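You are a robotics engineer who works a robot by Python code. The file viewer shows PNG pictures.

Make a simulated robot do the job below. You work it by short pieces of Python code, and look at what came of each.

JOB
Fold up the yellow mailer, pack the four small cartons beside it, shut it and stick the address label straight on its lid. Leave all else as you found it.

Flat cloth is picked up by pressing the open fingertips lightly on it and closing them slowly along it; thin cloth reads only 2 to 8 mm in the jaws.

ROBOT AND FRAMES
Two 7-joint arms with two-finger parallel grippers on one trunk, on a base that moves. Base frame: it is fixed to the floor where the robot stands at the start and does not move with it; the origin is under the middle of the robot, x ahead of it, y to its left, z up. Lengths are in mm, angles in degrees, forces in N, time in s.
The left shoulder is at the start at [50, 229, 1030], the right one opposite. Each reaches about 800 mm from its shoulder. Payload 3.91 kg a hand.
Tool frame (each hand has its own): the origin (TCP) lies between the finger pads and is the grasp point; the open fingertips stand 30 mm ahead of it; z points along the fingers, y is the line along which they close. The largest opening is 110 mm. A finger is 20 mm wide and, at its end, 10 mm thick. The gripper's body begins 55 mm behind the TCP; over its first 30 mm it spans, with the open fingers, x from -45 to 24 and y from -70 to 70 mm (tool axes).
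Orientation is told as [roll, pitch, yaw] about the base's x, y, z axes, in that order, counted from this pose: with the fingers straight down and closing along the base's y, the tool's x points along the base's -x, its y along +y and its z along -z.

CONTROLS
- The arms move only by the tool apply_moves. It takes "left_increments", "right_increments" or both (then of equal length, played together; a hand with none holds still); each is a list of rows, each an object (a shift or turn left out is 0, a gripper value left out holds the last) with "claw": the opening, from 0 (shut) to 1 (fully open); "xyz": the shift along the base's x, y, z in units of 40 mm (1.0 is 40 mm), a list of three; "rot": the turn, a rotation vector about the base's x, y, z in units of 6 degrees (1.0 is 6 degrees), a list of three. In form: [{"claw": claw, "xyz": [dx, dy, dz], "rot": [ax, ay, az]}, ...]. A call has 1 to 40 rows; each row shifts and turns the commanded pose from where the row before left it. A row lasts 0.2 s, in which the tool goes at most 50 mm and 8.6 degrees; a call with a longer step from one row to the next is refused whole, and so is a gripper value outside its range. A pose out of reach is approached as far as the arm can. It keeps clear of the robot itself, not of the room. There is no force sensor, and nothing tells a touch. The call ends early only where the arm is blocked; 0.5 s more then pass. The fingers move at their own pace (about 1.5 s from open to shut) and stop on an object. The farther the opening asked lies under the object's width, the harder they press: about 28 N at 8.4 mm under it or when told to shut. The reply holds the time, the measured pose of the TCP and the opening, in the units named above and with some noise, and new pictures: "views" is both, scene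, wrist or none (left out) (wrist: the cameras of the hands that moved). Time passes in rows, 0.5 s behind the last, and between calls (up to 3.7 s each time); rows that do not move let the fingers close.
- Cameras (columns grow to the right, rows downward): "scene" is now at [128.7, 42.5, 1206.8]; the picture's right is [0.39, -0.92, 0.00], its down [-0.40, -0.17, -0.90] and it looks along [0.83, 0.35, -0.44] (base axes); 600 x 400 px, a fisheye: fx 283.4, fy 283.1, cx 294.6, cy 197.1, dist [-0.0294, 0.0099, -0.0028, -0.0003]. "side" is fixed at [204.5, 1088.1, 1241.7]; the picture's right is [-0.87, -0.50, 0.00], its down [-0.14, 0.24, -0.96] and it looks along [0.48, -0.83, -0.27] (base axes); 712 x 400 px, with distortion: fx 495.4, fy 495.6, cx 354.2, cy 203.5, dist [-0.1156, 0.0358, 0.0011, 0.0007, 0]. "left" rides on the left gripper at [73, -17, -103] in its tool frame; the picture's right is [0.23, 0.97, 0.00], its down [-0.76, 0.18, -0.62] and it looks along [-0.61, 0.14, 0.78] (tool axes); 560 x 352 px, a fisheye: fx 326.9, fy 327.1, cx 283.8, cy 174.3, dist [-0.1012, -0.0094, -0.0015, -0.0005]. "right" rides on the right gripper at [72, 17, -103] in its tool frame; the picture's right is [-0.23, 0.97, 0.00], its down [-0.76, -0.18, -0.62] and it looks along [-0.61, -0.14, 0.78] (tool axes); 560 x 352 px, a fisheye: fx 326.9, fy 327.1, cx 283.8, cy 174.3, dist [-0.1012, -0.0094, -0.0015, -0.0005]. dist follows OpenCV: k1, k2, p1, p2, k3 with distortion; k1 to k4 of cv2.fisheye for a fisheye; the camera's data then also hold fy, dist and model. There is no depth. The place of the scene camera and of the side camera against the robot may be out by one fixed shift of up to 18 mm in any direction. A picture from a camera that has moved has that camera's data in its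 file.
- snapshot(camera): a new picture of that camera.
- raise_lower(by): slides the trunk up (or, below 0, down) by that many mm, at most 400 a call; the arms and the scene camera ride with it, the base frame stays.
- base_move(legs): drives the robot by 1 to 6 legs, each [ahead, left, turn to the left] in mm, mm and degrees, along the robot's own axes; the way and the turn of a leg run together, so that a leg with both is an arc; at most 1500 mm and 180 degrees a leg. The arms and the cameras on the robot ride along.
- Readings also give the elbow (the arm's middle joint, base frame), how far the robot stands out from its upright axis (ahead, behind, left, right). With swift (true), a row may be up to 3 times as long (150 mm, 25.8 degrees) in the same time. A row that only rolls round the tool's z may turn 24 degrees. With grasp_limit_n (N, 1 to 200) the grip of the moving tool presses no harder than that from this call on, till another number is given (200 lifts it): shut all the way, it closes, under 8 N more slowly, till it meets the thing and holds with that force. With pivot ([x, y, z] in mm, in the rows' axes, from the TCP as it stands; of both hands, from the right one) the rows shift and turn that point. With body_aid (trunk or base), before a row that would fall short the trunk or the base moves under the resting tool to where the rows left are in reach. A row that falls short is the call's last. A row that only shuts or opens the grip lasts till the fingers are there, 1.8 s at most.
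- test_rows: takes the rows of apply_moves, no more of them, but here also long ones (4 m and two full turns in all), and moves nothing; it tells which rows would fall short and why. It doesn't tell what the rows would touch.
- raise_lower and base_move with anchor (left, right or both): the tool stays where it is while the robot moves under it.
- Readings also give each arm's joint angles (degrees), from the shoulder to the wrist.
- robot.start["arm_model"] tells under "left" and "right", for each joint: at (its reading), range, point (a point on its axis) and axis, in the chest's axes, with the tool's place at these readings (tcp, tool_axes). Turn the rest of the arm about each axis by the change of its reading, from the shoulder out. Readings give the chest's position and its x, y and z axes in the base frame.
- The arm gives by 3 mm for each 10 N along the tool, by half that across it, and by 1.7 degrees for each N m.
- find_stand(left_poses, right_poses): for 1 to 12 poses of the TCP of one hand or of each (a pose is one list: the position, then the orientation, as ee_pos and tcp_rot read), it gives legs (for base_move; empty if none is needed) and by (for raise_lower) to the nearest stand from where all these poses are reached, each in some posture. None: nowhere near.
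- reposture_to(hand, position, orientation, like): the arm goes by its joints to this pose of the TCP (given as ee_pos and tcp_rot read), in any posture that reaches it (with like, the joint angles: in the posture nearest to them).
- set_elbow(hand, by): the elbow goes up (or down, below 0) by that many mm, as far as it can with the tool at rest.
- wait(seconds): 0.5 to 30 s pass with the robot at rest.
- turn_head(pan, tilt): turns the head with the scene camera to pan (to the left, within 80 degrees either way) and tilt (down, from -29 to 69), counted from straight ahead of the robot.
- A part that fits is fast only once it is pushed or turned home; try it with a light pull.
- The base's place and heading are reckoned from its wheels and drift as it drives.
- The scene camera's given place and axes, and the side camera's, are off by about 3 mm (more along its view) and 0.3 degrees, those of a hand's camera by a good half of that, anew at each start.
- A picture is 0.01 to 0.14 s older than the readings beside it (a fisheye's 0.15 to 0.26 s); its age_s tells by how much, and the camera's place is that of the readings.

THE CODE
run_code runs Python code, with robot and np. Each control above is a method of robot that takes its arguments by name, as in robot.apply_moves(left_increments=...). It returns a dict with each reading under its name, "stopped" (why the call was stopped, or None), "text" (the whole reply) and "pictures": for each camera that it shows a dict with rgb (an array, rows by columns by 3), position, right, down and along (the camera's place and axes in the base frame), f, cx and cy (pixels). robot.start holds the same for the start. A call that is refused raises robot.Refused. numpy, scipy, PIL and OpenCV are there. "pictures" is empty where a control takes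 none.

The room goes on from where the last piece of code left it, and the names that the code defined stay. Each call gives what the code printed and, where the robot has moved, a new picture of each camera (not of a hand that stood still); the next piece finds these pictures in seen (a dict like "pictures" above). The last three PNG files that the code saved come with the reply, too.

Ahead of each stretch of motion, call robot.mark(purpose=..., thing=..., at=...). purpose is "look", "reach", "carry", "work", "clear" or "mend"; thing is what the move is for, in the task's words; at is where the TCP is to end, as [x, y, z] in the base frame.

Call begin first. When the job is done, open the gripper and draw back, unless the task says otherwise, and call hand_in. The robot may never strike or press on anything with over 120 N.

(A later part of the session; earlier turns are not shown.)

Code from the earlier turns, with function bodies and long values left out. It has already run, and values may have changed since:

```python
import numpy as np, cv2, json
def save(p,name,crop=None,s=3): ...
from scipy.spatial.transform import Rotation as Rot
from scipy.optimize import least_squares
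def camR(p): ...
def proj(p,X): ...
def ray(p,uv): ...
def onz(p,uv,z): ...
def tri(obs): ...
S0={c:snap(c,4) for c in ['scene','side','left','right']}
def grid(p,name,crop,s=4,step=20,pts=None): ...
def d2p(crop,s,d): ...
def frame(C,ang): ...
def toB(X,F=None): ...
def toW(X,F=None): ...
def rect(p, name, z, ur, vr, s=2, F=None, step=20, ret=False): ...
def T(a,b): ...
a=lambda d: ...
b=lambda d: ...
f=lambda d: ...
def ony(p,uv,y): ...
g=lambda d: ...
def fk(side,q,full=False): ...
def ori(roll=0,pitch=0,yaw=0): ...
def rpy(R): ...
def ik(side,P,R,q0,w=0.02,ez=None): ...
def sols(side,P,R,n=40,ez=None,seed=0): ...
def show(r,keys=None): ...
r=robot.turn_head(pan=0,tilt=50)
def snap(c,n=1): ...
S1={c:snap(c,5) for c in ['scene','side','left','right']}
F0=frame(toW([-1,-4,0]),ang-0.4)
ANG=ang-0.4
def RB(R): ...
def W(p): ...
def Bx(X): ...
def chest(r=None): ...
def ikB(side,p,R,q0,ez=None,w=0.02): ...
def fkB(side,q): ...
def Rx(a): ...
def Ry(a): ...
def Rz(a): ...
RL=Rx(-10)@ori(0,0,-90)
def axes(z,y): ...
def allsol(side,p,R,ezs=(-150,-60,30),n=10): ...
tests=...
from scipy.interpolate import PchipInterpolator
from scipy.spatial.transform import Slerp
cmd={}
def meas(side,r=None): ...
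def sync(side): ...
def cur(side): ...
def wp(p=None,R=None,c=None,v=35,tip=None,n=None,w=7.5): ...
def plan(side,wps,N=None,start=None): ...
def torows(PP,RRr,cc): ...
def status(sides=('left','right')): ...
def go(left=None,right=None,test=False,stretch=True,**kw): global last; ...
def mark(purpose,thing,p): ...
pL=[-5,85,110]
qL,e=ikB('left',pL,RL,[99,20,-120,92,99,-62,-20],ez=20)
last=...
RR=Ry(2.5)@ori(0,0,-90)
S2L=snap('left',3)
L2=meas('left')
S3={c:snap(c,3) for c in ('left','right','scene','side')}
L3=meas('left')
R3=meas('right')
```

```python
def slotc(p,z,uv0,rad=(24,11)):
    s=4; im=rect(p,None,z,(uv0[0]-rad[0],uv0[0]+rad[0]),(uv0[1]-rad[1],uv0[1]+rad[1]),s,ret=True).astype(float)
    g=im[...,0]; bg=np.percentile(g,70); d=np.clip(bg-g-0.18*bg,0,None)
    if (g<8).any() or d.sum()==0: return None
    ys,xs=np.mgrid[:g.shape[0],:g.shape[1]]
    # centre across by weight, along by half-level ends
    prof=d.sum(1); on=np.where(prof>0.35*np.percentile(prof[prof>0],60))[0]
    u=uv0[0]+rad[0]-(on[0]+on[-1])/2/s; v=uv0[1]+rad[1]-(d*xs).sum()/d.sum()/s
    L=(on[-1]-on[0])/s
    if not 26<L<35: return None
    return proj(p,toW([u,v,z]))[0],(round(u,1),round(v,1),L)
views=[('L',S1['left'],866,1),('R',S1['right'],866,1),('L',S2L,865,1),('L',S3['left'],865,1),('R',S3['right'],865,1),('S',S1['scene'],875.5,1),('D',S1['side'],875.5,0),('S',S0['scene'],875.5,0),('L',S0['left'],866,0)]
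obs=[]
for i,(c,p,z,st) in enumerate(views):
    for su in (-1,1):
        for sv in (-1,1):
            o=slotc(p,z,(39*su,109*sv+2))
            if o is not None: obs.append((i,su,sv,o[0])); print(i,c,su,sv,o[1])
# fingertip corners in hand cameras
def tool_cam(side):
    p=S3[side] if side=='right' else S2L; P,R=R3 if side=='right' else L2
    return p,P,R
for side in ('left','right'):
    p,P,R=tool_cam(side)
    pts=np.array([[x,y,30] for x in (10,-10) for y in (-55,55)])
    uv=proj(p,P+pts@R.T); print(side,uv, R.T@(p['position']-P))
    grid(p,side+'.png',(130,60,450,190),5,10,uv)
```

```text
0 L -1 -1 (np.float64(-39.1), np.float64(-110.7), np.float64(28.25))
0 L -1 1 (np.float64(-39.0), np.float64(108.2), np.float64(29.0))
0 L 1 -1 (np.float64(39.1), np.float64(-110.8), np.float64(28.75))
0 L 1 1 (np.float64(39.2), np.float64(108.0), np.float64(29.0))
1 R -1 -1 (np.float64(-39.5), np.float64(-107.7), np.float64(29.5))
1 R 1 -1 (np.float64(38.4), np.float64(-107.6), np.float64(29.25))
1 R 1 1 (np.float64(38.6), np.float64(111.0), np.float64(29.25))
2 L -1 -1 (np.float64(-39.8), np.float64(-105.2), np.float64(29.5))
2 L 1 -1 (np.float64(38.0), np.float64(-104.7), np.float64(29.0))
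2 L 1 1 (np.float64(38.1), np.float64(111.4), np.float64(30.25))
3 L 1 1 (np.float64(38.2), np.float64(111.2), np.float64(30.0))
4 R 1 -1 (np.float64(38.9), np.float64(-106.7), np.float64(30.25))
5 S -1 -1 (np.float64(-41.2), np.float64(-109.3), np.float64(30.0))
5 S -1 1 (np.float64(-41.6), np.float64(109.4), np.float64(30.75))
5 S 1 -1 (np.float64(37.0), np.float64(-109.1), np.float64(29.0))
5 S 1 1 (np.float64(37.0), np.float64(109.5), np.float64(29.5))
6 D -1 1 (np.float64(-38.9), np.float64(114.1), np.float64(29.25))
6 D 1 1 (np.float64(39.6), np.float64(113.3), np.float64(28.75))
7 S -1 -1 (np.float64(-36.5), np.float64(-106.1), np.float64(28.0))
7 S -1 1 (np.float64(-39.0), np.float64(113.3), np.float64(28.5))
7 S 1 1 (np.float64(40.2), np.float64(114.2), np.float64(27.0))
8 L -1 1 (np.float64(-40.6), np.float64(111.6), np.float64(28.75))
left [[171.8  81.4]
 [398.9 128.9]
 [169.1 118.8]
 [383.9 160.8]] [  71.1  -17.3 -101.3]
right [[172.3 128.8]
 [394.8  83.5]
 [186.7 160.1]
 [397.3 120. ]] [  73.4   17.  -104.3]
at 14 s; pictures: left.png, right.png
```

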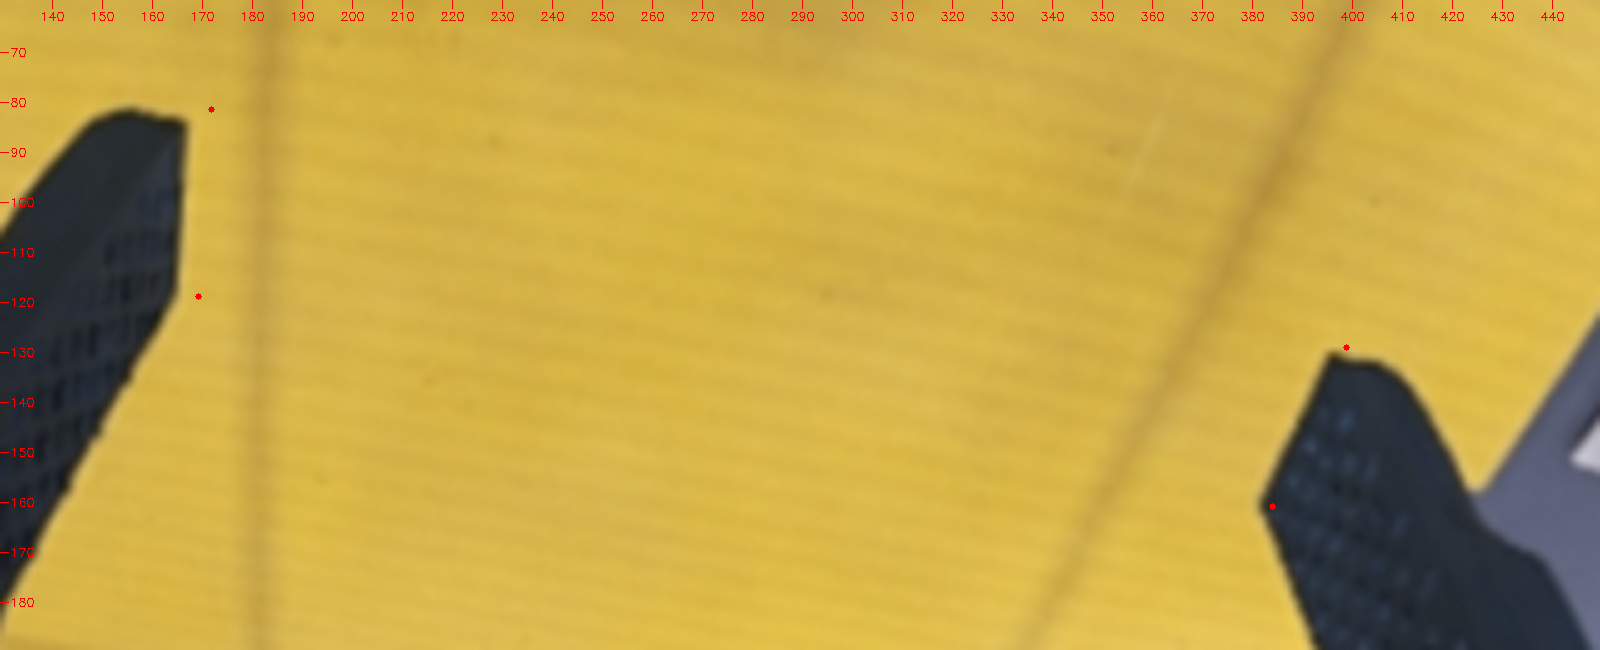

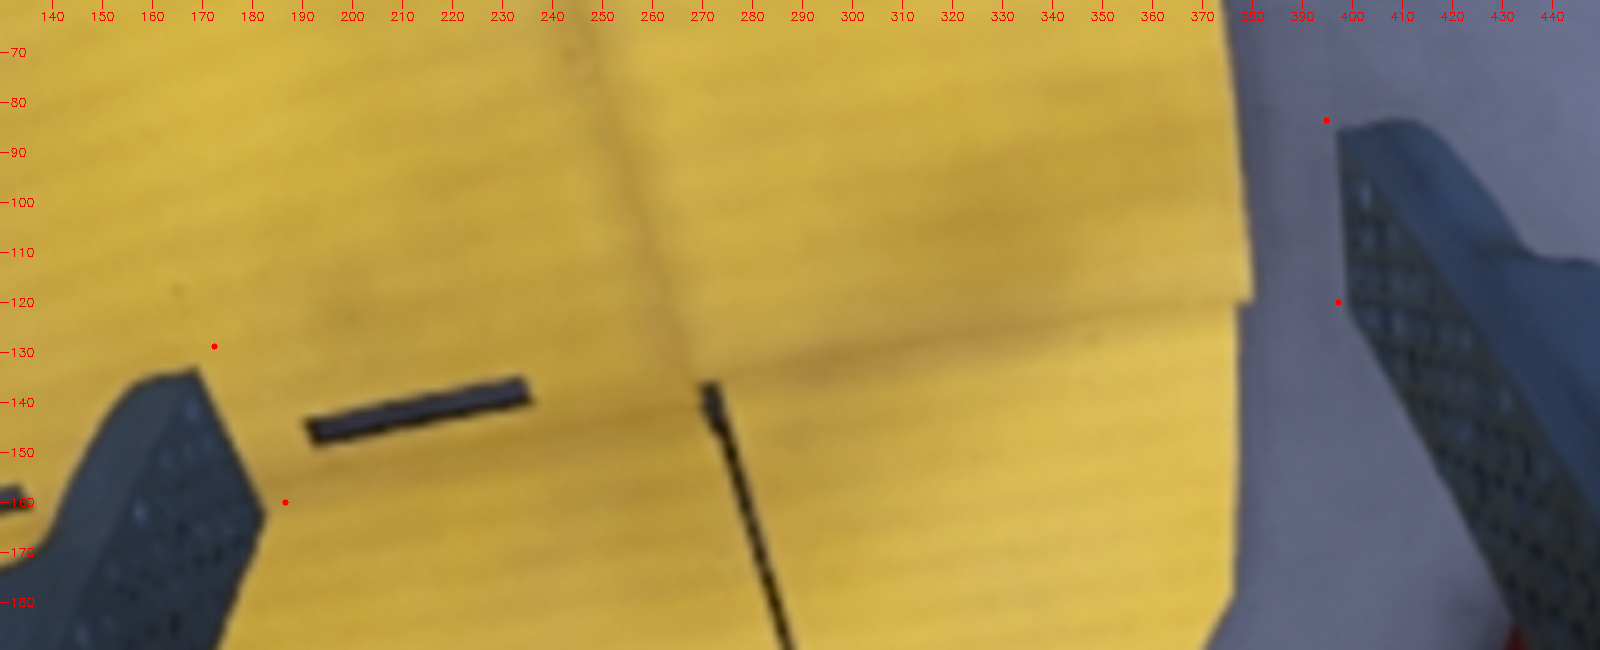

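```python
np.set_printoptions(precision=2)
def c2t(p,PR): 
    P,R=PR; return R.T@(p['position']-P), R.T@camR(p).T
pairs={'left':[(S0['left'],meas('left',robot.start)),(S1['left'],meas('left',r)),(S2L,L2),(S3['left'],L3),(seen['left'],L3)],'right':[(S0['right'],meas('right',robot.start)),(S1['right'],meas('right',r)),(S3['right'],R3),(seen['right'],R3)]}
for s in pairs:
    for p,PR in pairs[s]:
        t,M=c2t(p,PR); print(s,t,Rot.from_matrix(M).as_rotvec(degrees=True))
```

```text
left [  72.43  -17.47 -102.5 ] [-32.51 -25.92  73.74]
left [  72.15  -18.99 -102.87] [-32.64 -25.72  73.79]
left [  71.14  -17.31 -101.35] [-32.47 -25.75  73.69]
left [  71.49  -15.87 -102.3 ] [-32.41 -25.87  73.7 ]
left [  71.49  -15.87 -102.3 ] [-32.41 -25.87  73.7 ]
right [  73.8   16.3 -104.4] [-27.51 -34.42  98.81]
right [  73.47   16.82 -101.97] [-27.29 -34.57  98.84]
right [  73.38   17.02 -104.32] [-27.37 -34.51  98.57]
right [  73.38   17.02 -104.32] [-27.37 -34.51  98.57]
at 14 s; pictures: none, as the robot has not moved
```

```python
MOUNT={}
for s in pairs:
    ts=[c2t(p,PR) for p,PR in pairs[s][:-1]]
    MOUNT[s]=(np.mean([t[0] for t in ts],0),Rot.from_matrix([t[1] for t in ts]).mean().as_matrix())
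def toolfromcam(side,p):
    t,M=MOUNT[side]; R=camR(p).T@M.T; return p['position']-R@t,R
def corr(p,x):
    # x: shift(3) and rotation(3, deg) in the camera's own axes
    q=dict(p); M=camR(p); q['position']=p['position']+x[:3]@M
    M2=Rot.from_rotvec(np.radians(x[3:6])).as_matrix().T@M; q['right'],q['down'],q['along']=M2; return q
tipobs={'left':[((10,-1),(166.8,83.6)),((10,1),(395.5,129.7)),((-10,-1),(164.7,118.3)),((-10,1),(381.2,160.3))],
'right':[((10,-1),(168.6,132.8)),((10,1),(397,85.3)),((-10,-1),(182.8,162.5)),((-10,1),(399.2,121.7))]}
def res(x):
    b=x[0:4]; g=x[4:6]; cx={'L':x[6:12],'R':x[12:18],'S':x[18:24],'D':x[24:30]}; sh=x[30:33]; dr=x[33:36]; hw,tz,ow=x[36:39]
    out=[]
    for i,su,sv,uv in obs:
        c,p,z,st=views[i]; q=corr(p,cx[c])
        if c in 'SD': q['position']=q['position']+sh
        X=Rz(b[2])@np.array([su*g[0],sv*g[1],0])+[b[0],b[1],b[3]]
        if st==0: X=Rz(dr[2])@(X-[-480,0,0])+[-480+dr[0],dr[1],0]
        out+=list((proj(q,toW(X))[0]-uv)/(0.5 if c in 'LR' else 0.35))
    for s,c,p in (('left','L',S2L),('right','R',S3['right'])):
        P,R=toolfromcam(s,p); q=corr(p,cx[c])
        for (a,sy),uv in tipobs[s]: out+=list((proj(q,P+R@np.array([a/10*hw,sy*ow,tz]))[0]-uv)/0.8)
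    for c,(a,bb) in dict(L=(1.5,.17),R=(1.5,.17),S=(3,.3),D=(3,.3)).items(): out+=list(cx[c][:3]/a)+list(cx[c][3:]/bb)
    out+=list(sh/10)+list(dr/[5,5,.5])+[(hw-10)/.5,(tz-30)/.5,(ow-55)/.7]
    return np.array(out)
x0=np.zeros(39); x0[3]=865; x0[4:6]=39,109.3; x0[36:]=10,30,55
sol=least_squares(res,x0); x=sol.x; sdv=np.sqrt(np.diag(np.linalg.inv(sol.jac.T@sol.jac)))
print('box',x[:4],sdv[:4],'geom',x[4:6]); print('L',x[6:12],'R',x[12:18],'\nS',x[18:24],'D',x[24:30],'shift',x[30:33],'drift',x[33:36],x[36:]); print(res(x))
for s in ('left','right'): print(s,Bx(toolfromcam(s,S3[s])[0]),cur(s)[0])
```

```text
box [  1.33   2.13   0.02 864.15] [0.27 0.41 0.11 0.77] geom [ 39.06 108.96]
L [ 1.52 -0.61  0.5  -0.21  0.14  0.08] R [ 0.96 -1.25  2.24 -0.14  0.02 -0.01] 
S [-0.74  0.28  0.17 -0.1   0.11  0.03] D [ 1.23 -0.34  0.3   0.05  0.18 -0.1 ] shift [  4.41   4.26 -12.05] drift [1.33 0.28 0.34] [ 9.6  29.66 55.46]
[ 0.31  0.3  -0.03  0.11  0.53  0.14  0.29 -0.24  0.15  0.15  0.2   0.43 -0.55  0.26 -0.58  0.26 -0.81  0.45 -0.25  0.07 -0.    0.    0.43 -0.28 -0.17  0.03
 -0.15 -0.13 -0.06 -0.23 -0.32 -0.03 -0.09 -0.38  0.18  0.36  0.17  0.43  0.26 -0.09  0.36  0.1   0.64  0.07  0.32 -0.75  0.2  -0.06  0.2   0.34  0.25 -0.21
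 -0.11 -0.3  -0.22  0.36  0.08  0.42 -0.1  -0.66  1.02 -0.4   0.34 -1.24  0.84  0.46  0.64 -0.84  1.49 -0.82  0.12 -0.06 -0.25  0.09  0.06 -0.35  0.37  0.1
  0.41 -0.11  0.1   0.17  0.61 -0.32  0.44  0.43 -1.2   0.27  0.06  0.67 -0.8  -0.68  0.65]
left [-2.46 72.42 48.05] [-5. 72. 48.]
right [ 92.75 -85.66  63.66] [ 94. -85.  65.]
at 14 s; pictures: none, as the robot has not moved
```

```python
np.set_printoptions(precision=1)
CX={'left':x[6:12].copy(),'right':x[12:18].copy(),'scene':x[18:24].copy(),'side':x[24:30].copy()}; SH=x[30:33].copy(); DR=x[33:36].copy()
Fprev=F0
def fix(p,c):
    q=corr(p,CX[c]); q['raw']=p
    if c in ('scene','side'): q['position']=q['position']+SH
    if c=='side':   # side camera is fixed in the room: carry it into the drifted odometry frame
        b=toB(q['position'],Fprev); b=Rz(-DR[2])@(b-[-480+DR[0],DR[1],0])+[-480,0,0]; q['position']=toW(b,Fprev)
        q['right'],q['down'],q['along']=camR(q)@Rz(-DR[2]).T
    return q
def cam(c,n=1): return fix(snap(c,n),c)
def true(side,p=None):
    p=p or snap(side); P,R=toolfromcam(side,p.get('raw',p)); Pc,Rc=cmd[side][:2]
    print(side,'cam-derived tcp',Bx(P),'err',F0[1]@(P-Pc),'rot',np.round(F0[1]@Rot.from_matrix(R@Rc.T).as_rotvec(degrees=True),2)); return Bx(P),F0[1]@R
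F0=frame(toW([1.3,2.1,0]),ANG); ZM=862.0
RR=Ry(1.6)@ori(0,0,-90)
mark('work','yellow mailer',[-7,68,27])
go(left=[wp([-7,69,36],RL,n=2),wp([-7,68,27],RL,n=3)],right=[wp([93,-85,40],RR,n=3),wp([93,-85,35],RR,n=2)])
true('left');true('right')
p=cam('right',3); grid(p,'a.png',(300,40,480,180),7,10)
```

```text
t 15.0 5 rows
left tcp [-6.1 69.4 33.8] err [0.9 1.4 6.8] rot err [ 0.1 -0.2 -0.1] w 17.4 q [  85.   28. -101.   93.   89.  -68.  -26.] elb [-144.  360.  290.]
right tcp [ 90.3 -85.5  34.8] err [-2.7 -0.5 -0.2] rot err [ 0.2  0.1 -0.1] w 110.1 q [  87.   13. -104.   59.  -84.   77.  -44.] elb [-118. -279.  291.]
left cam-derived tcp [-4.9 69.5 35. ] err [2.1 1.5 8. ] rot [ 0.2 -0.1  0. ]
right cam-derived tcp [ 92.3 -85.6  34.2] err [-0.7 -0.6 -0.8] rot [ 0.1  0.  -0.1]
at 15 s; pictures: scene, right, left, side, a.png
```

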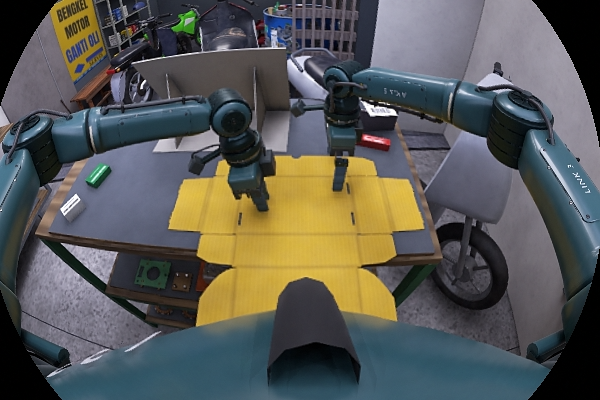

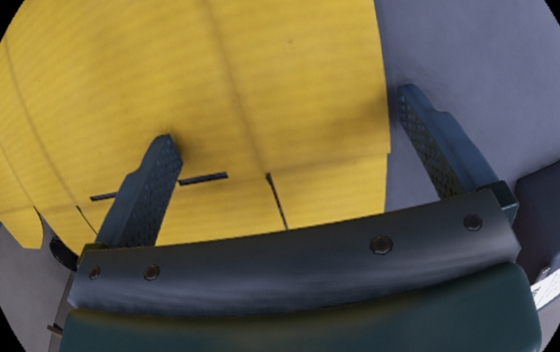

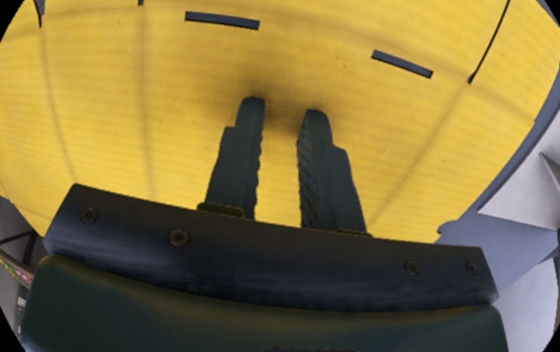

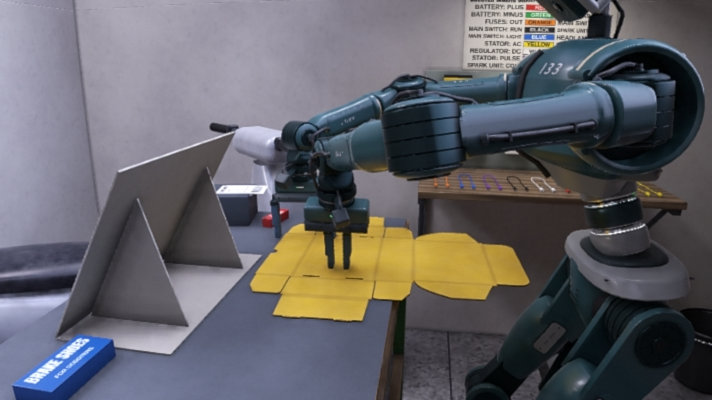

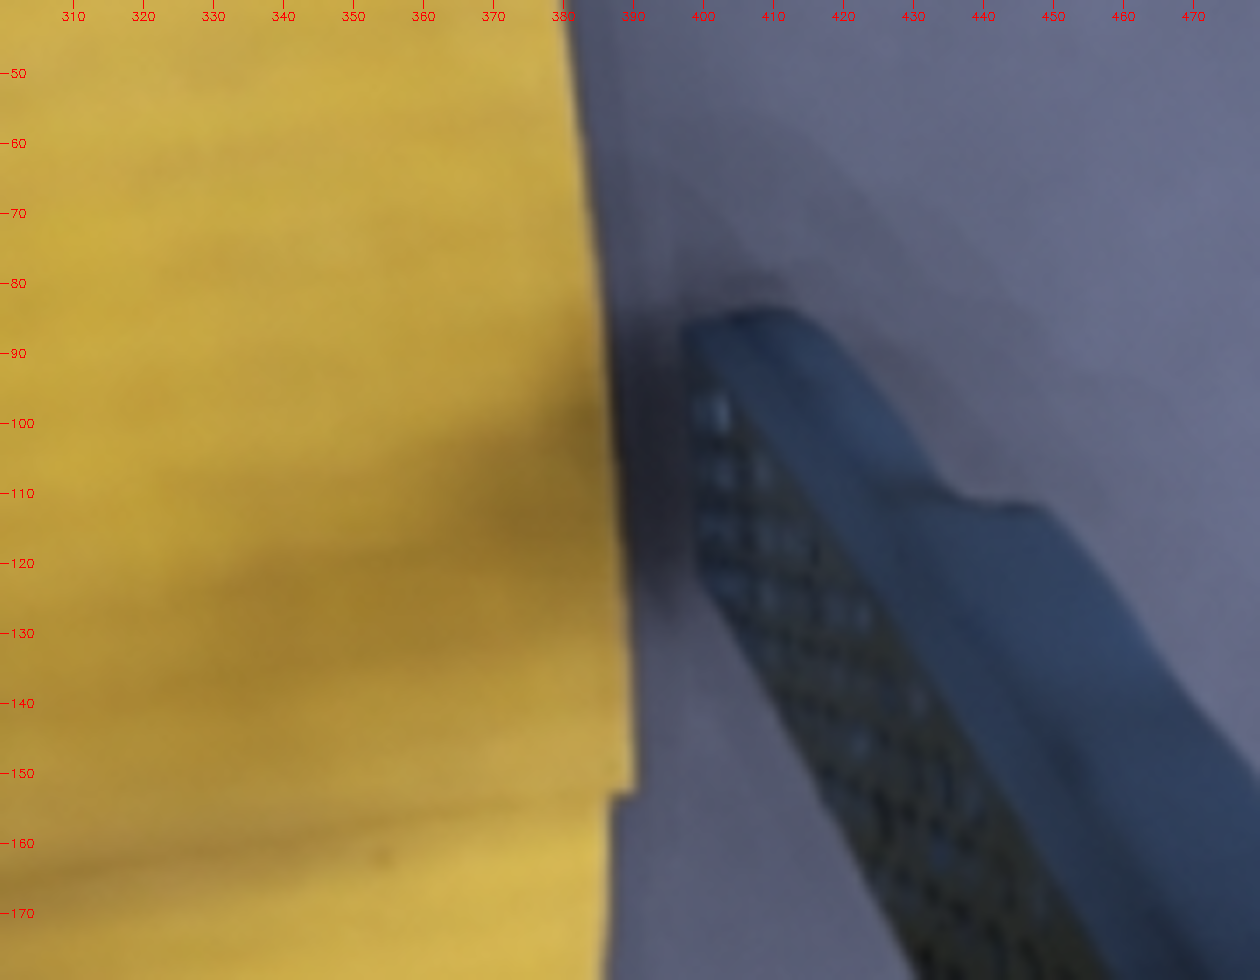

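```python
mark('work','yellow mailer far wall',[92,-85,32])
go(right=[wp([92,-85,31.8],RR,n=2)])
true('right')
def grip(side,c,**kw):
    global last
    last=robot.apply_moves(**{side+'_increments':[dict(claw=float(c/110))]},**kw); cmd[side][2]=float(c)
    print('t',last['t'],last['stopped']); status([side])
grip('right',70,grasp_limit_n=6)
true('right')
p=cam('right',3); grid(p,'a.png',(300,40,480,180),7,10)
```

```text
t 16.2 2 rows
right tcp [ 90.9 -83.6  31.4] err [-1.1  1.4 -0.4] rot err [ 0.2 -0.  -0.1] w 109.8 q [  86.   13. -104.   59.  -84.   77.  -44.] elb [-121. -278.  293.]
right cam-derived tcp [ 91.2 -85.3  31.4] err [-0.8 -0.3 -0.4] rot [ 0.2 -0.1 -0.2]
t 21.4 None
right tcp [ 91.1 -86.3  32.6] err [-0.9 -1.3  0.8] rot err [ 0.2 -0.4 -0.4] w 95.1 q [  86.   13. -104.   59.  -85.   76.  -44.] elb [-122. -281.  297.]
right cam-derived tcp [ 92.6 -86.2  32.7] err [ 0.6 -1.2  0.9] rot [ 0.1 -0.4 -0.3]
at 23 s; pictures: scene, right, side, a.png
```

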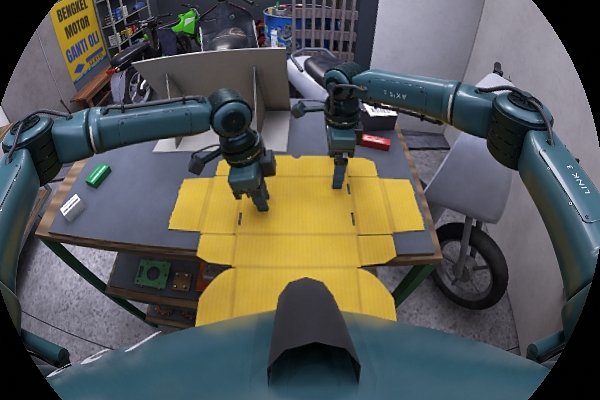

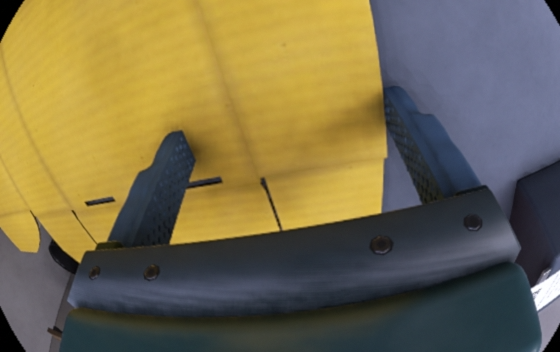

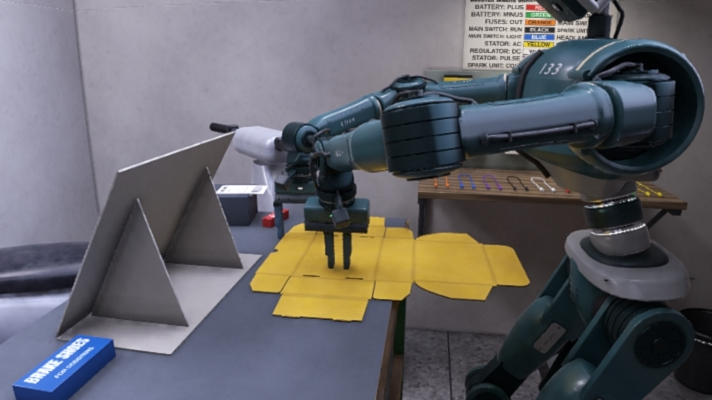

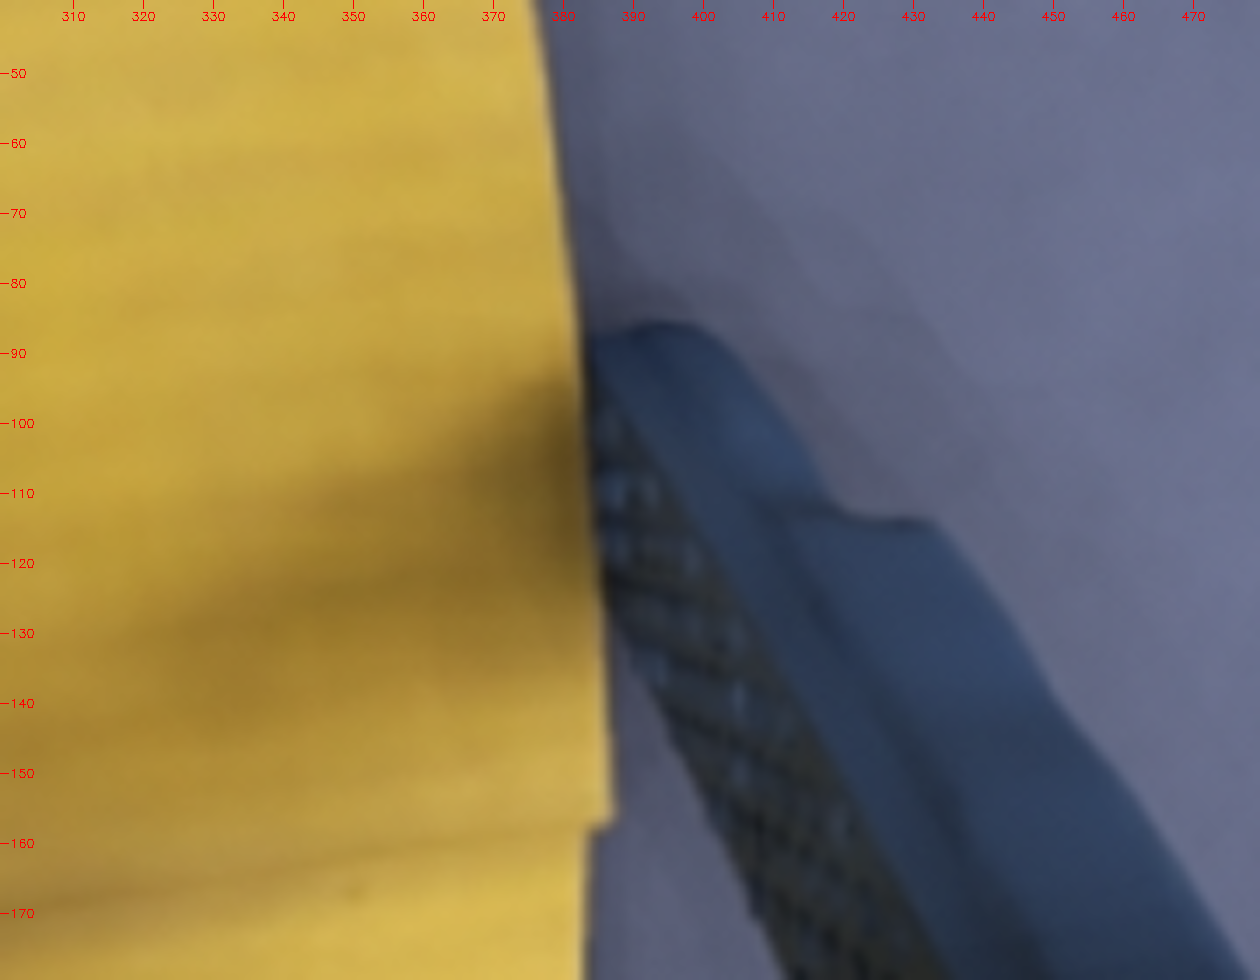

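```python
def arcpt(th,L=67.5,u0=92,h0=31.8): return [u0-L*(1-np.cos(np.radians(th))),-85,h0+L*np.sin(np.radians(th))]
mark('work','yellow mailer far wall',arcpt(30))
go(right=[wp(arcpt(t),RR,n=1) for t in (3,8,15,22,30)])
true('right')
grid(seen['side'] if False else cam('side',2),'a.png',(230,160,430,330),6,10)
```

```text
t 26.2 5 rows
right tcp [ 81.9 -84.8  65.7] err [-1.1  0.2  0.2] rot err [-0.1 -0.1 -0.1] w 70.8 q [  91.   15. -104.   65.  -82.   79.  -42.] elb [-121. -290.  317.]
right cam-derived tcp [ 83.6 -84.3  64.4] err [ 0.7  0.7 -1.1] rot [-0.  -0.1 -0.1]
at 26 s; pictures: scene, right, side, a.png
```

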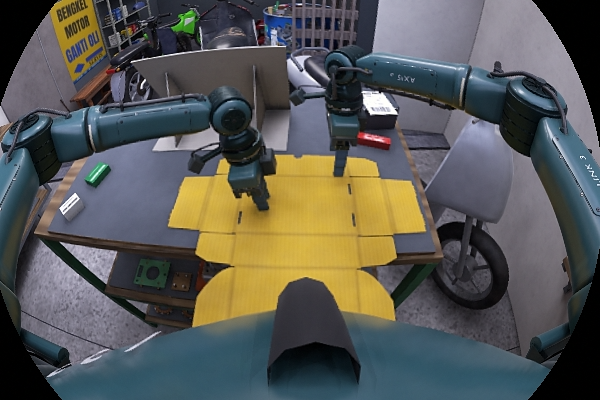

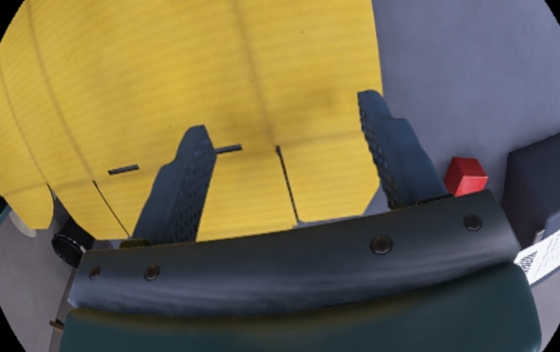

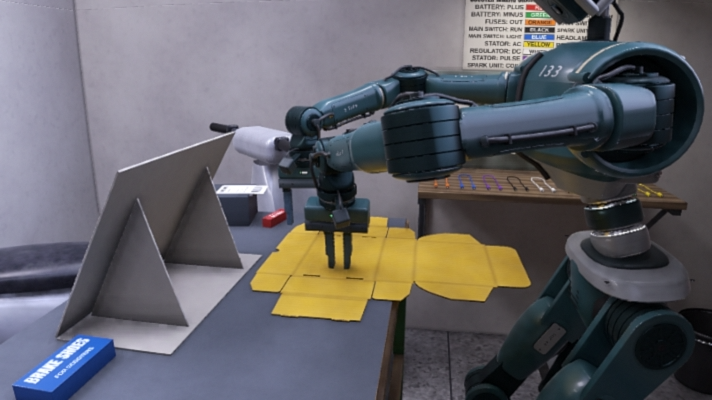

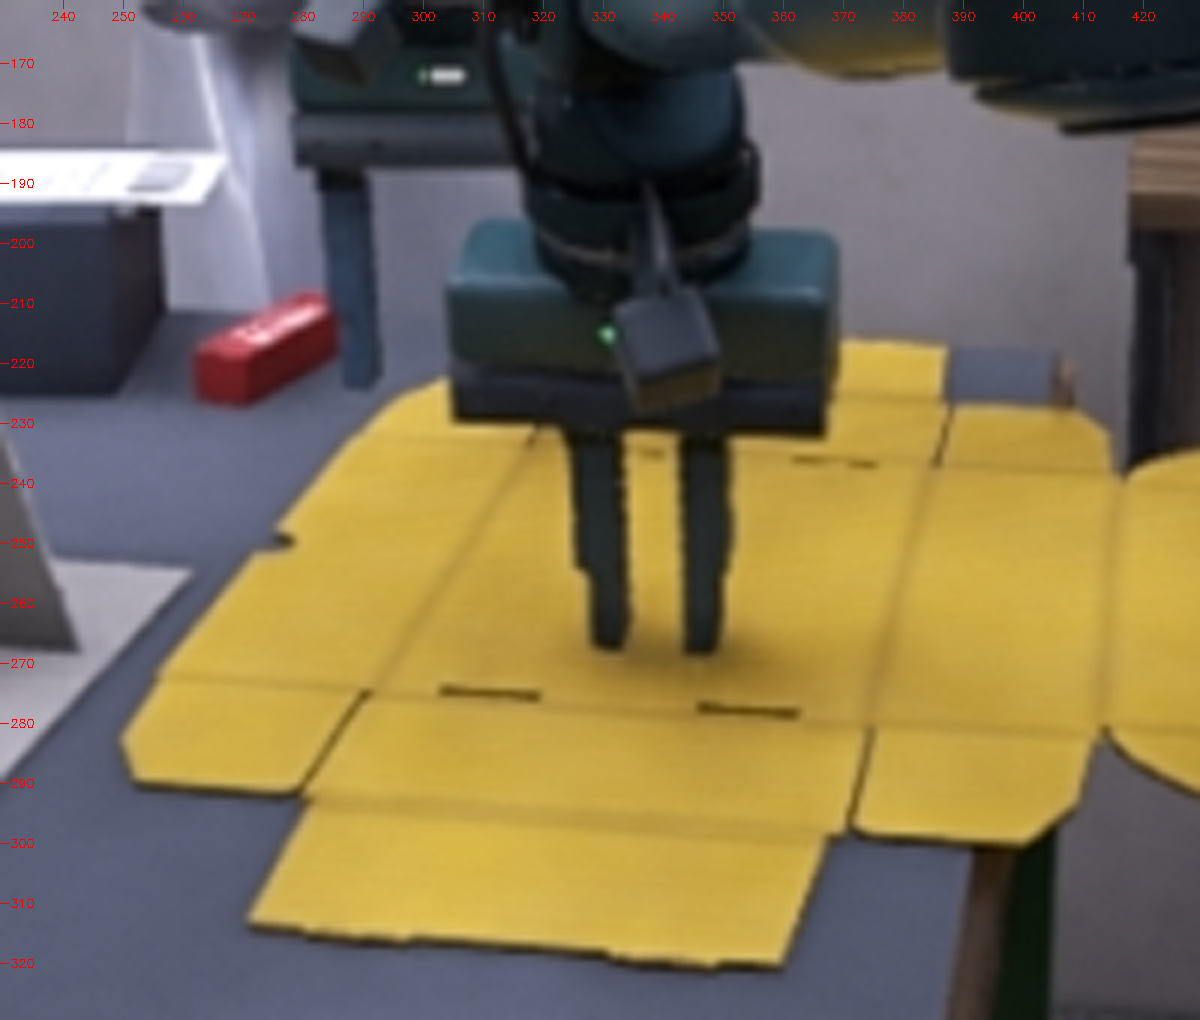

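```python
A={c:cam(c,3) for c in ('scene','side','left','right')}
rect(A['scene'],'a.png',865,(-160,200),(-300,300),2.6)
rect(A['right'],'b.png',865,(-100,220),(-300,0),4)
rect(A['left'],'c.png',865,(-160,200),(-60,160),4)
```

```text
at 26 s; pictures: a.png, b.png, c.png
```

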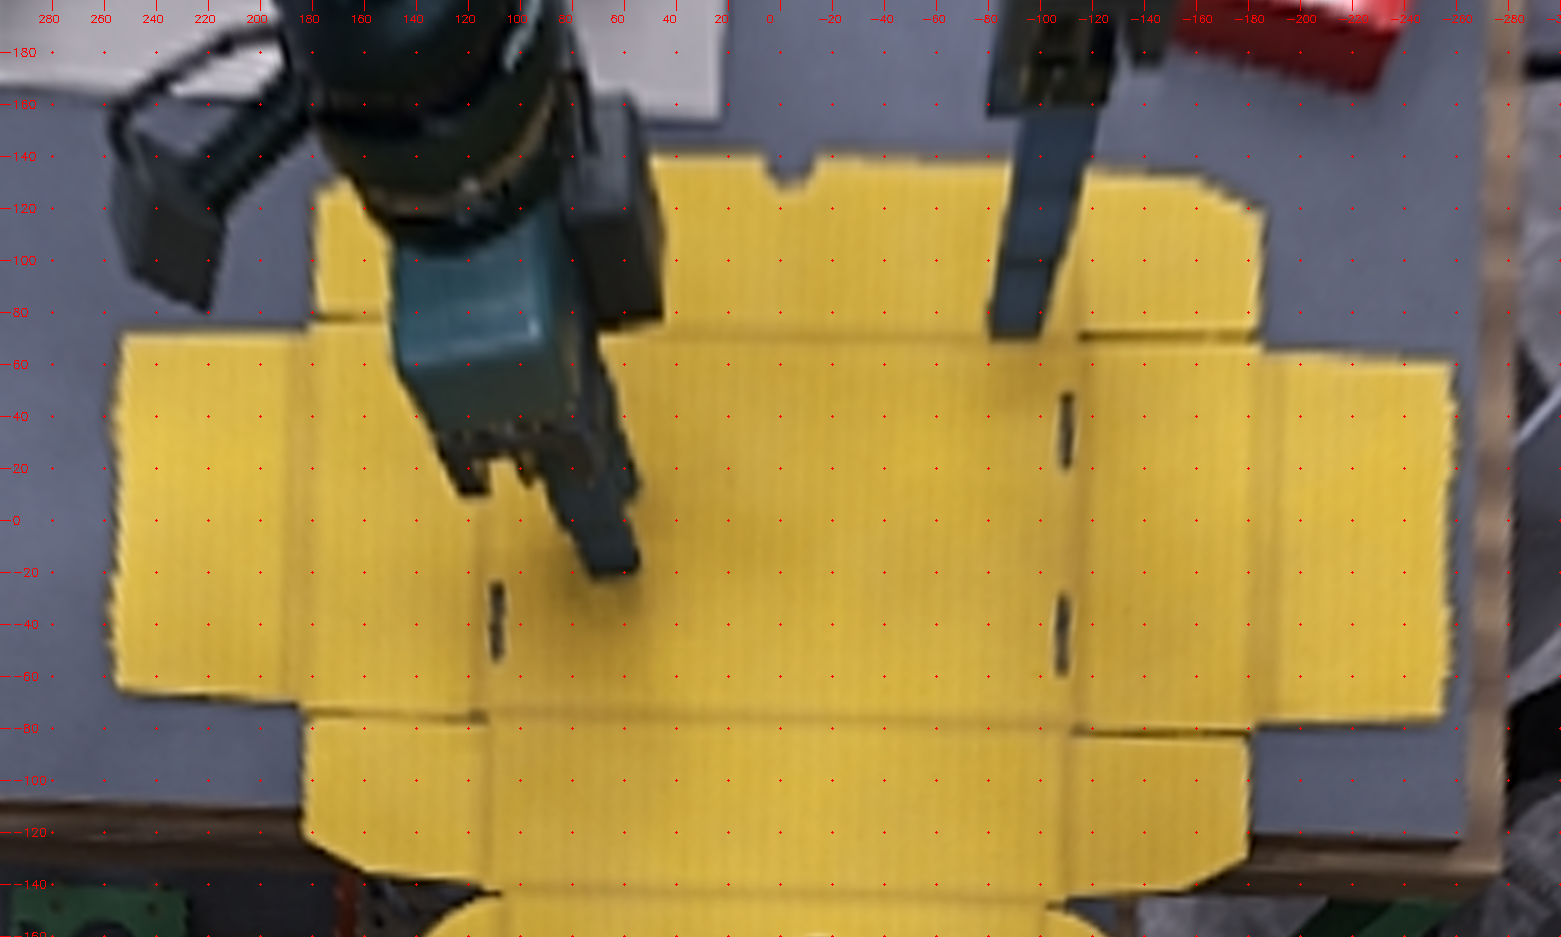

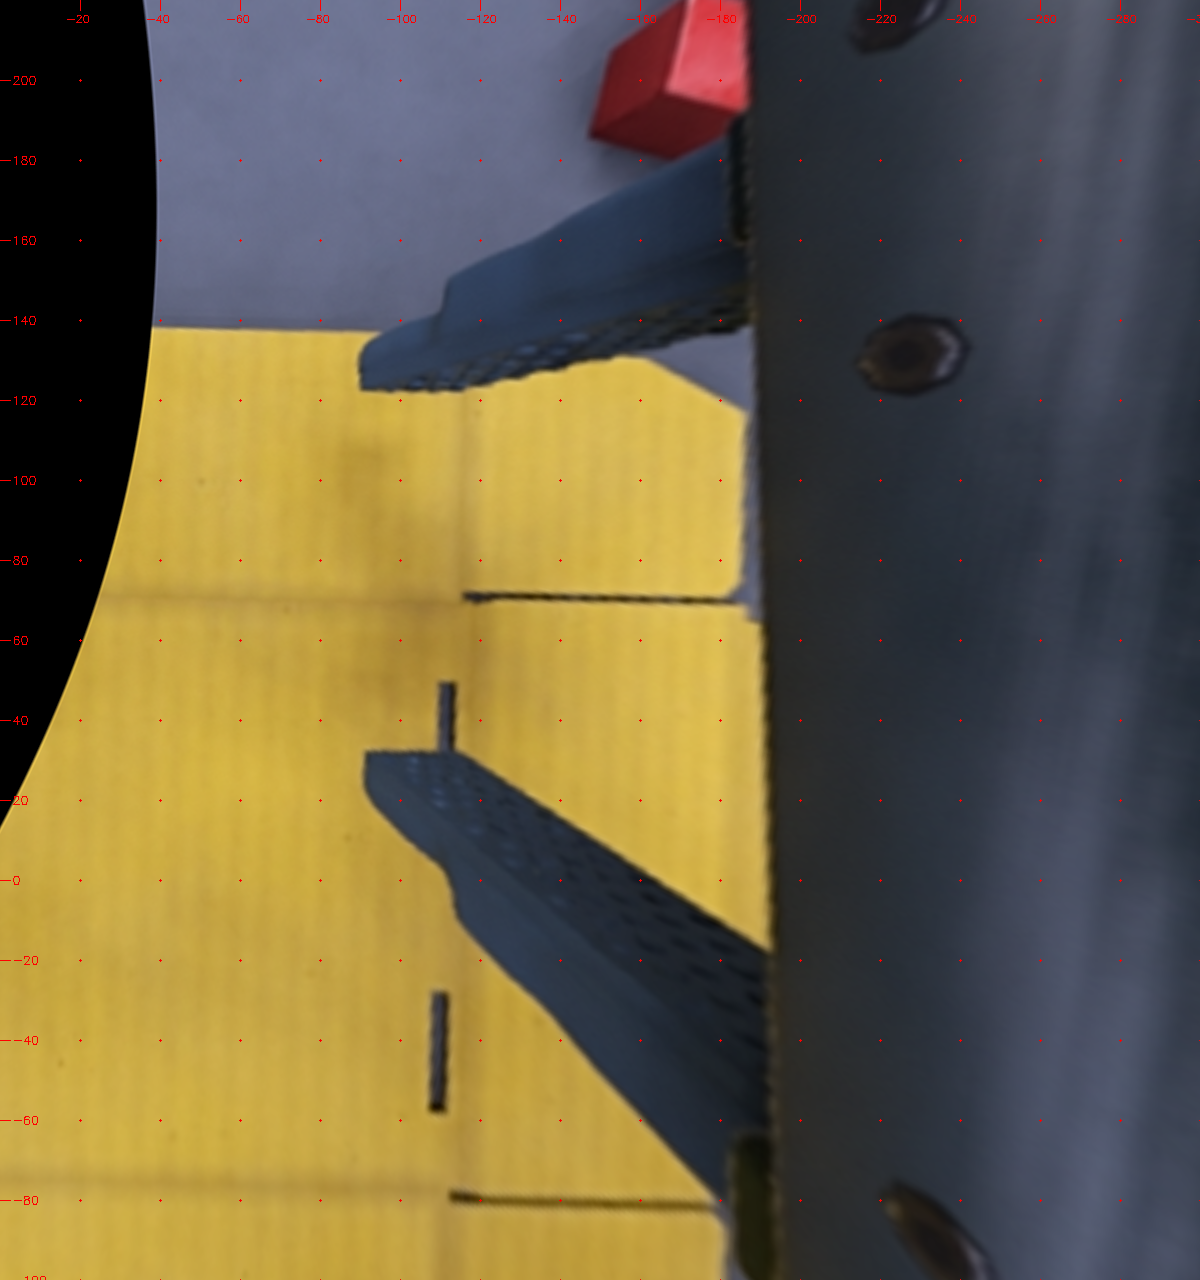

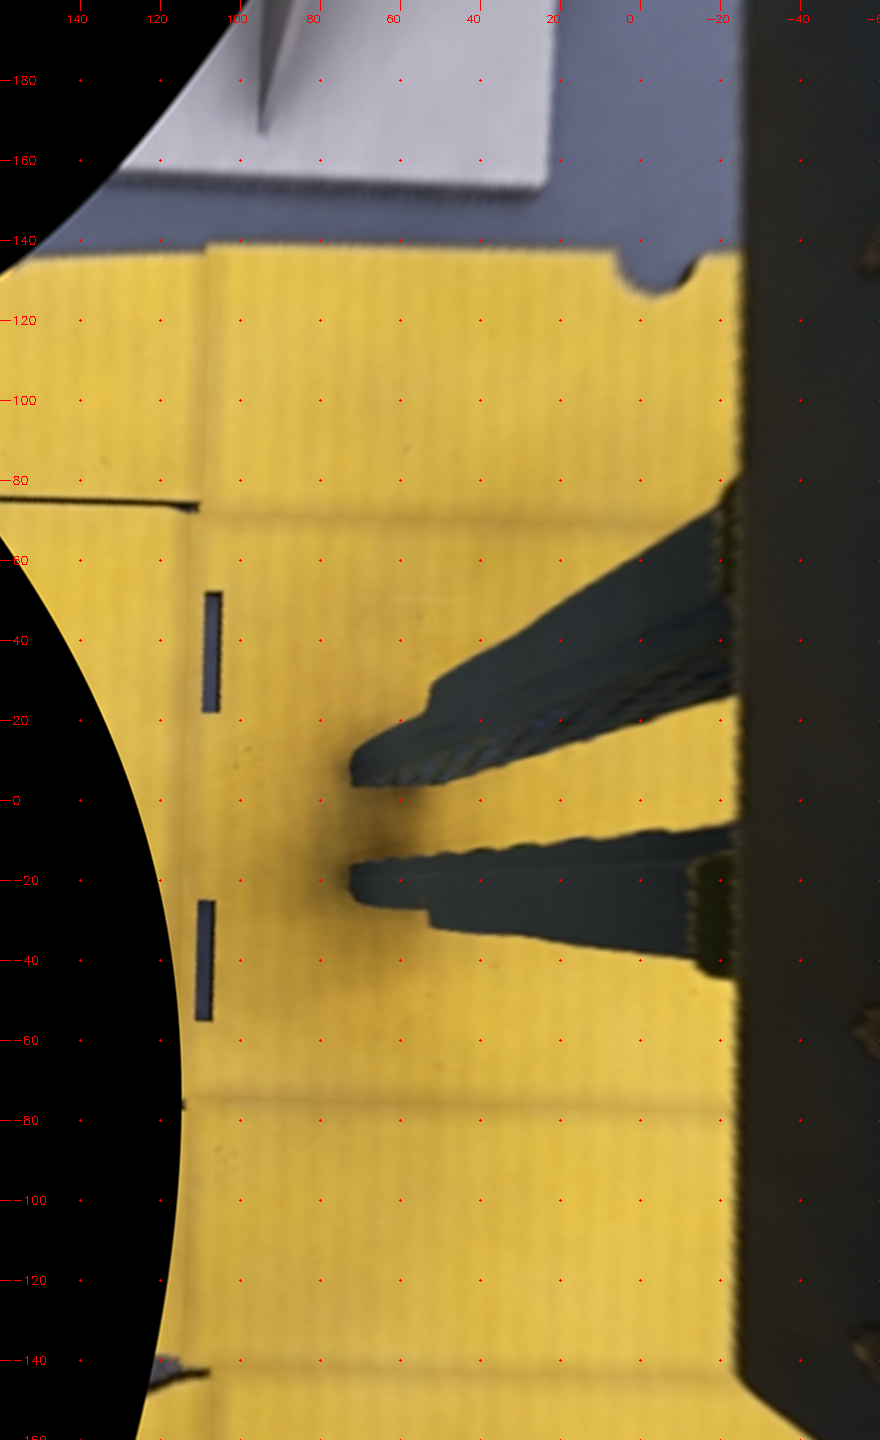

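```python
rect(A['left'],'a.png',865,(110,170),(-30,40),14,step=10)
rect(A['right'],'b.png',865,(-100,-10),(-130,-90),12,step=10)
for c in ('scene','left','right','side'):
    for su in (-1,1):
        for sv in (-1,1):
            o=slotc(A[c],865,(39*su-2,109*sv))
            if o: print(c,su,sv,[float(k) for k in o[1]])
```

```text
scene -1 -1 [-44.1, -108.5, 29.75]
scene -1 1 [-38.4, 109.0, 28.75]
scene 1 -1 [34.9, -110.2, 28.25]
left 1 1 [37.1, 106.9, 30.25]
right -1 -1 [-43.0, -109.8, 30.0]
side -1 -1 [-45.5, -107.9, 28.0]
side -1 1 [-39.1, 110.8, 29.25]
side 1 1 [38.1, 108.2, 29.75]
at 26 s; pictures: a.png, b.png
```

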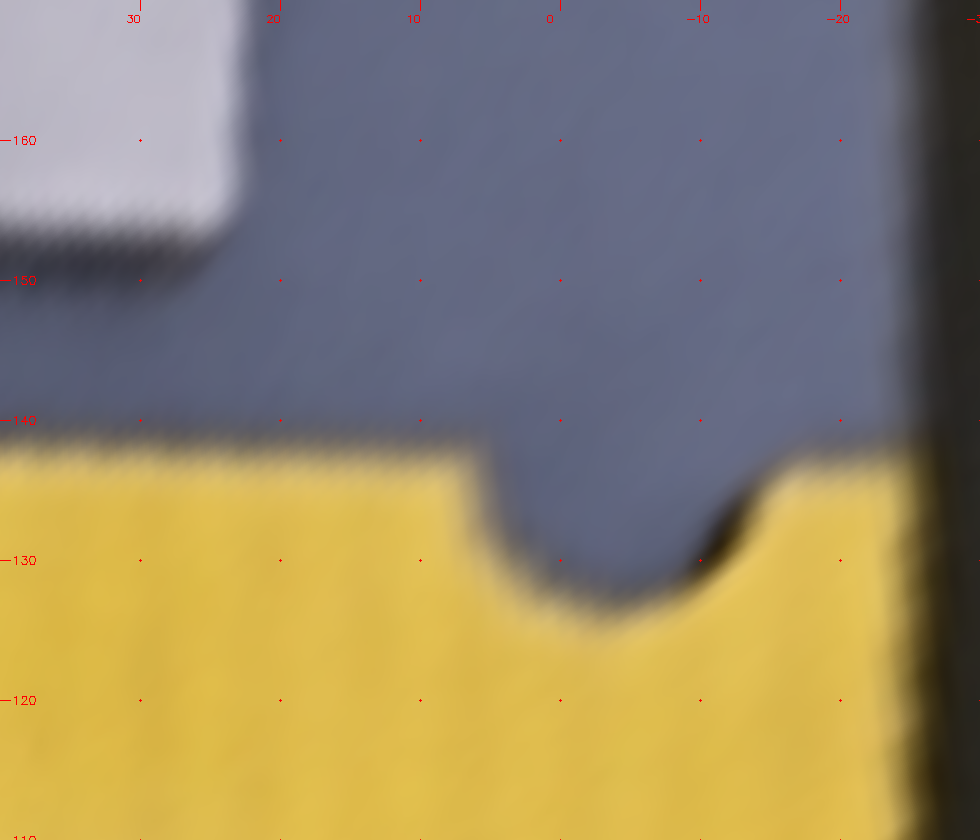

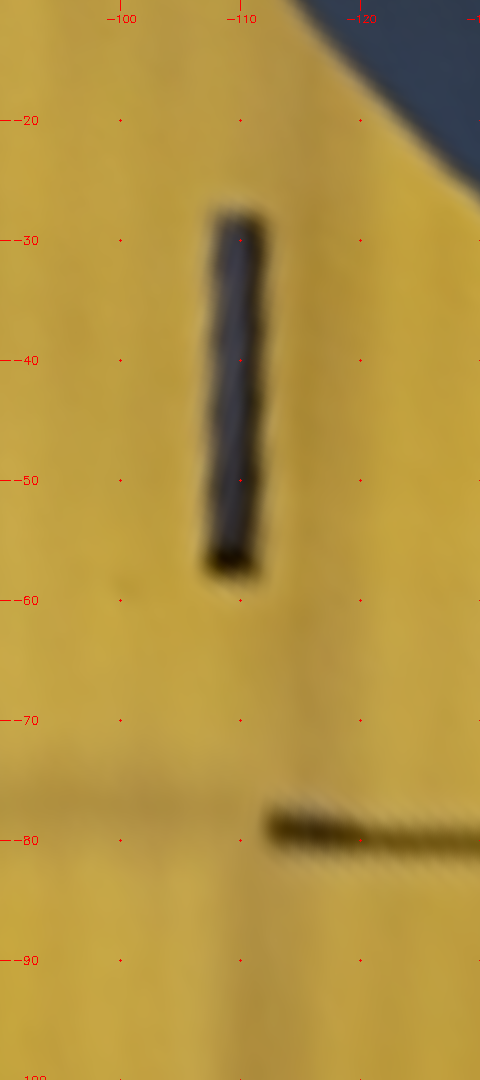

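```python
F0=frame(toW([-2.6,-0.2,0]),ANG-1.5); ANG-=1.5
print(cur('left')[0],cur('right')[0])
RR=Ry(2.2)@ori(0,0,-90)
pl,Rl=cur('left')
mark('mend','yellow mailer far wall',[91,-50,31])
go(left=[wp(pl+[0,0,-3],Rl,n=2)],right=[wp([89,-62,50],RR,c=110,n=3),wp([91,-50,37],RR,n=2),wp([91,-50,31.5],RR,n=2)],stretch=False)
true('right')
grip('right',60,grasp_limit_n=4)
true('right')
go(right=[wp([91,-50,26],RR,n=2)])
true('right')
p=cam('right',3); grid(p,'a.png',(300,40,480,180),7,10)
```

```text
[-6.2 68.1 27. ] [ 87.7 -82.5  65.5]
t 27.9 7 rows
left tcp [-6.  68.  33.1] err [ 0.2 -0.1  9.1] rot err [-0.1 -0.1 -0.2] w 17.5 q [  85.   28. -100.   93.   90.  -68.  -26.] elb [-151.  355.  288.]
right tcp [ 89.6 -49.5  34.2] err [-1.4  0.5  2.7] rot err [-0.   0.   0.3] w 109.8 q [  87.    8. -105.   56.  -82.   77.  -42.] elb [-108. -257.  291.]
right cam-derived tcp [ 89.4 -50.6  32.5] err [-1.6 -0.6  1. ] rot [-0.   0.1  0.3]
t 33.0 None
right tcp [ 92.5 -50.9  32.8] err [ 1.5 -0.9  1.3] rot err [ 0.2 -0.5 -0. ] w 97.3 q [  87.    8. -105.   56.  -82.   77.  -41.] elb [-108. -259.  294.]
right cam-derived tcp [ 92.4 -52.6  32.2] err [ 1.4 -2.6  0.7] rot [ 0.1 -0.4 -0.1]
t 35.0 2 rows
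right tcp [ 92.6 -50.5  32. ] err [ 1.6 -0.5  6. ] rot err [-0.  -0.6 -0.4] w 94.0 q [  87.    8. -105.   56.  -82.   77.  -41.] elb [-108. -257.  290.]
right cam-derived tcp [ 94.  -51.6  31.4] err [ 3.  -1.6  5.4] rot [-0.1 -0.6 -0.3]
at 37 s; pictures: scene, right, side, a.png
```

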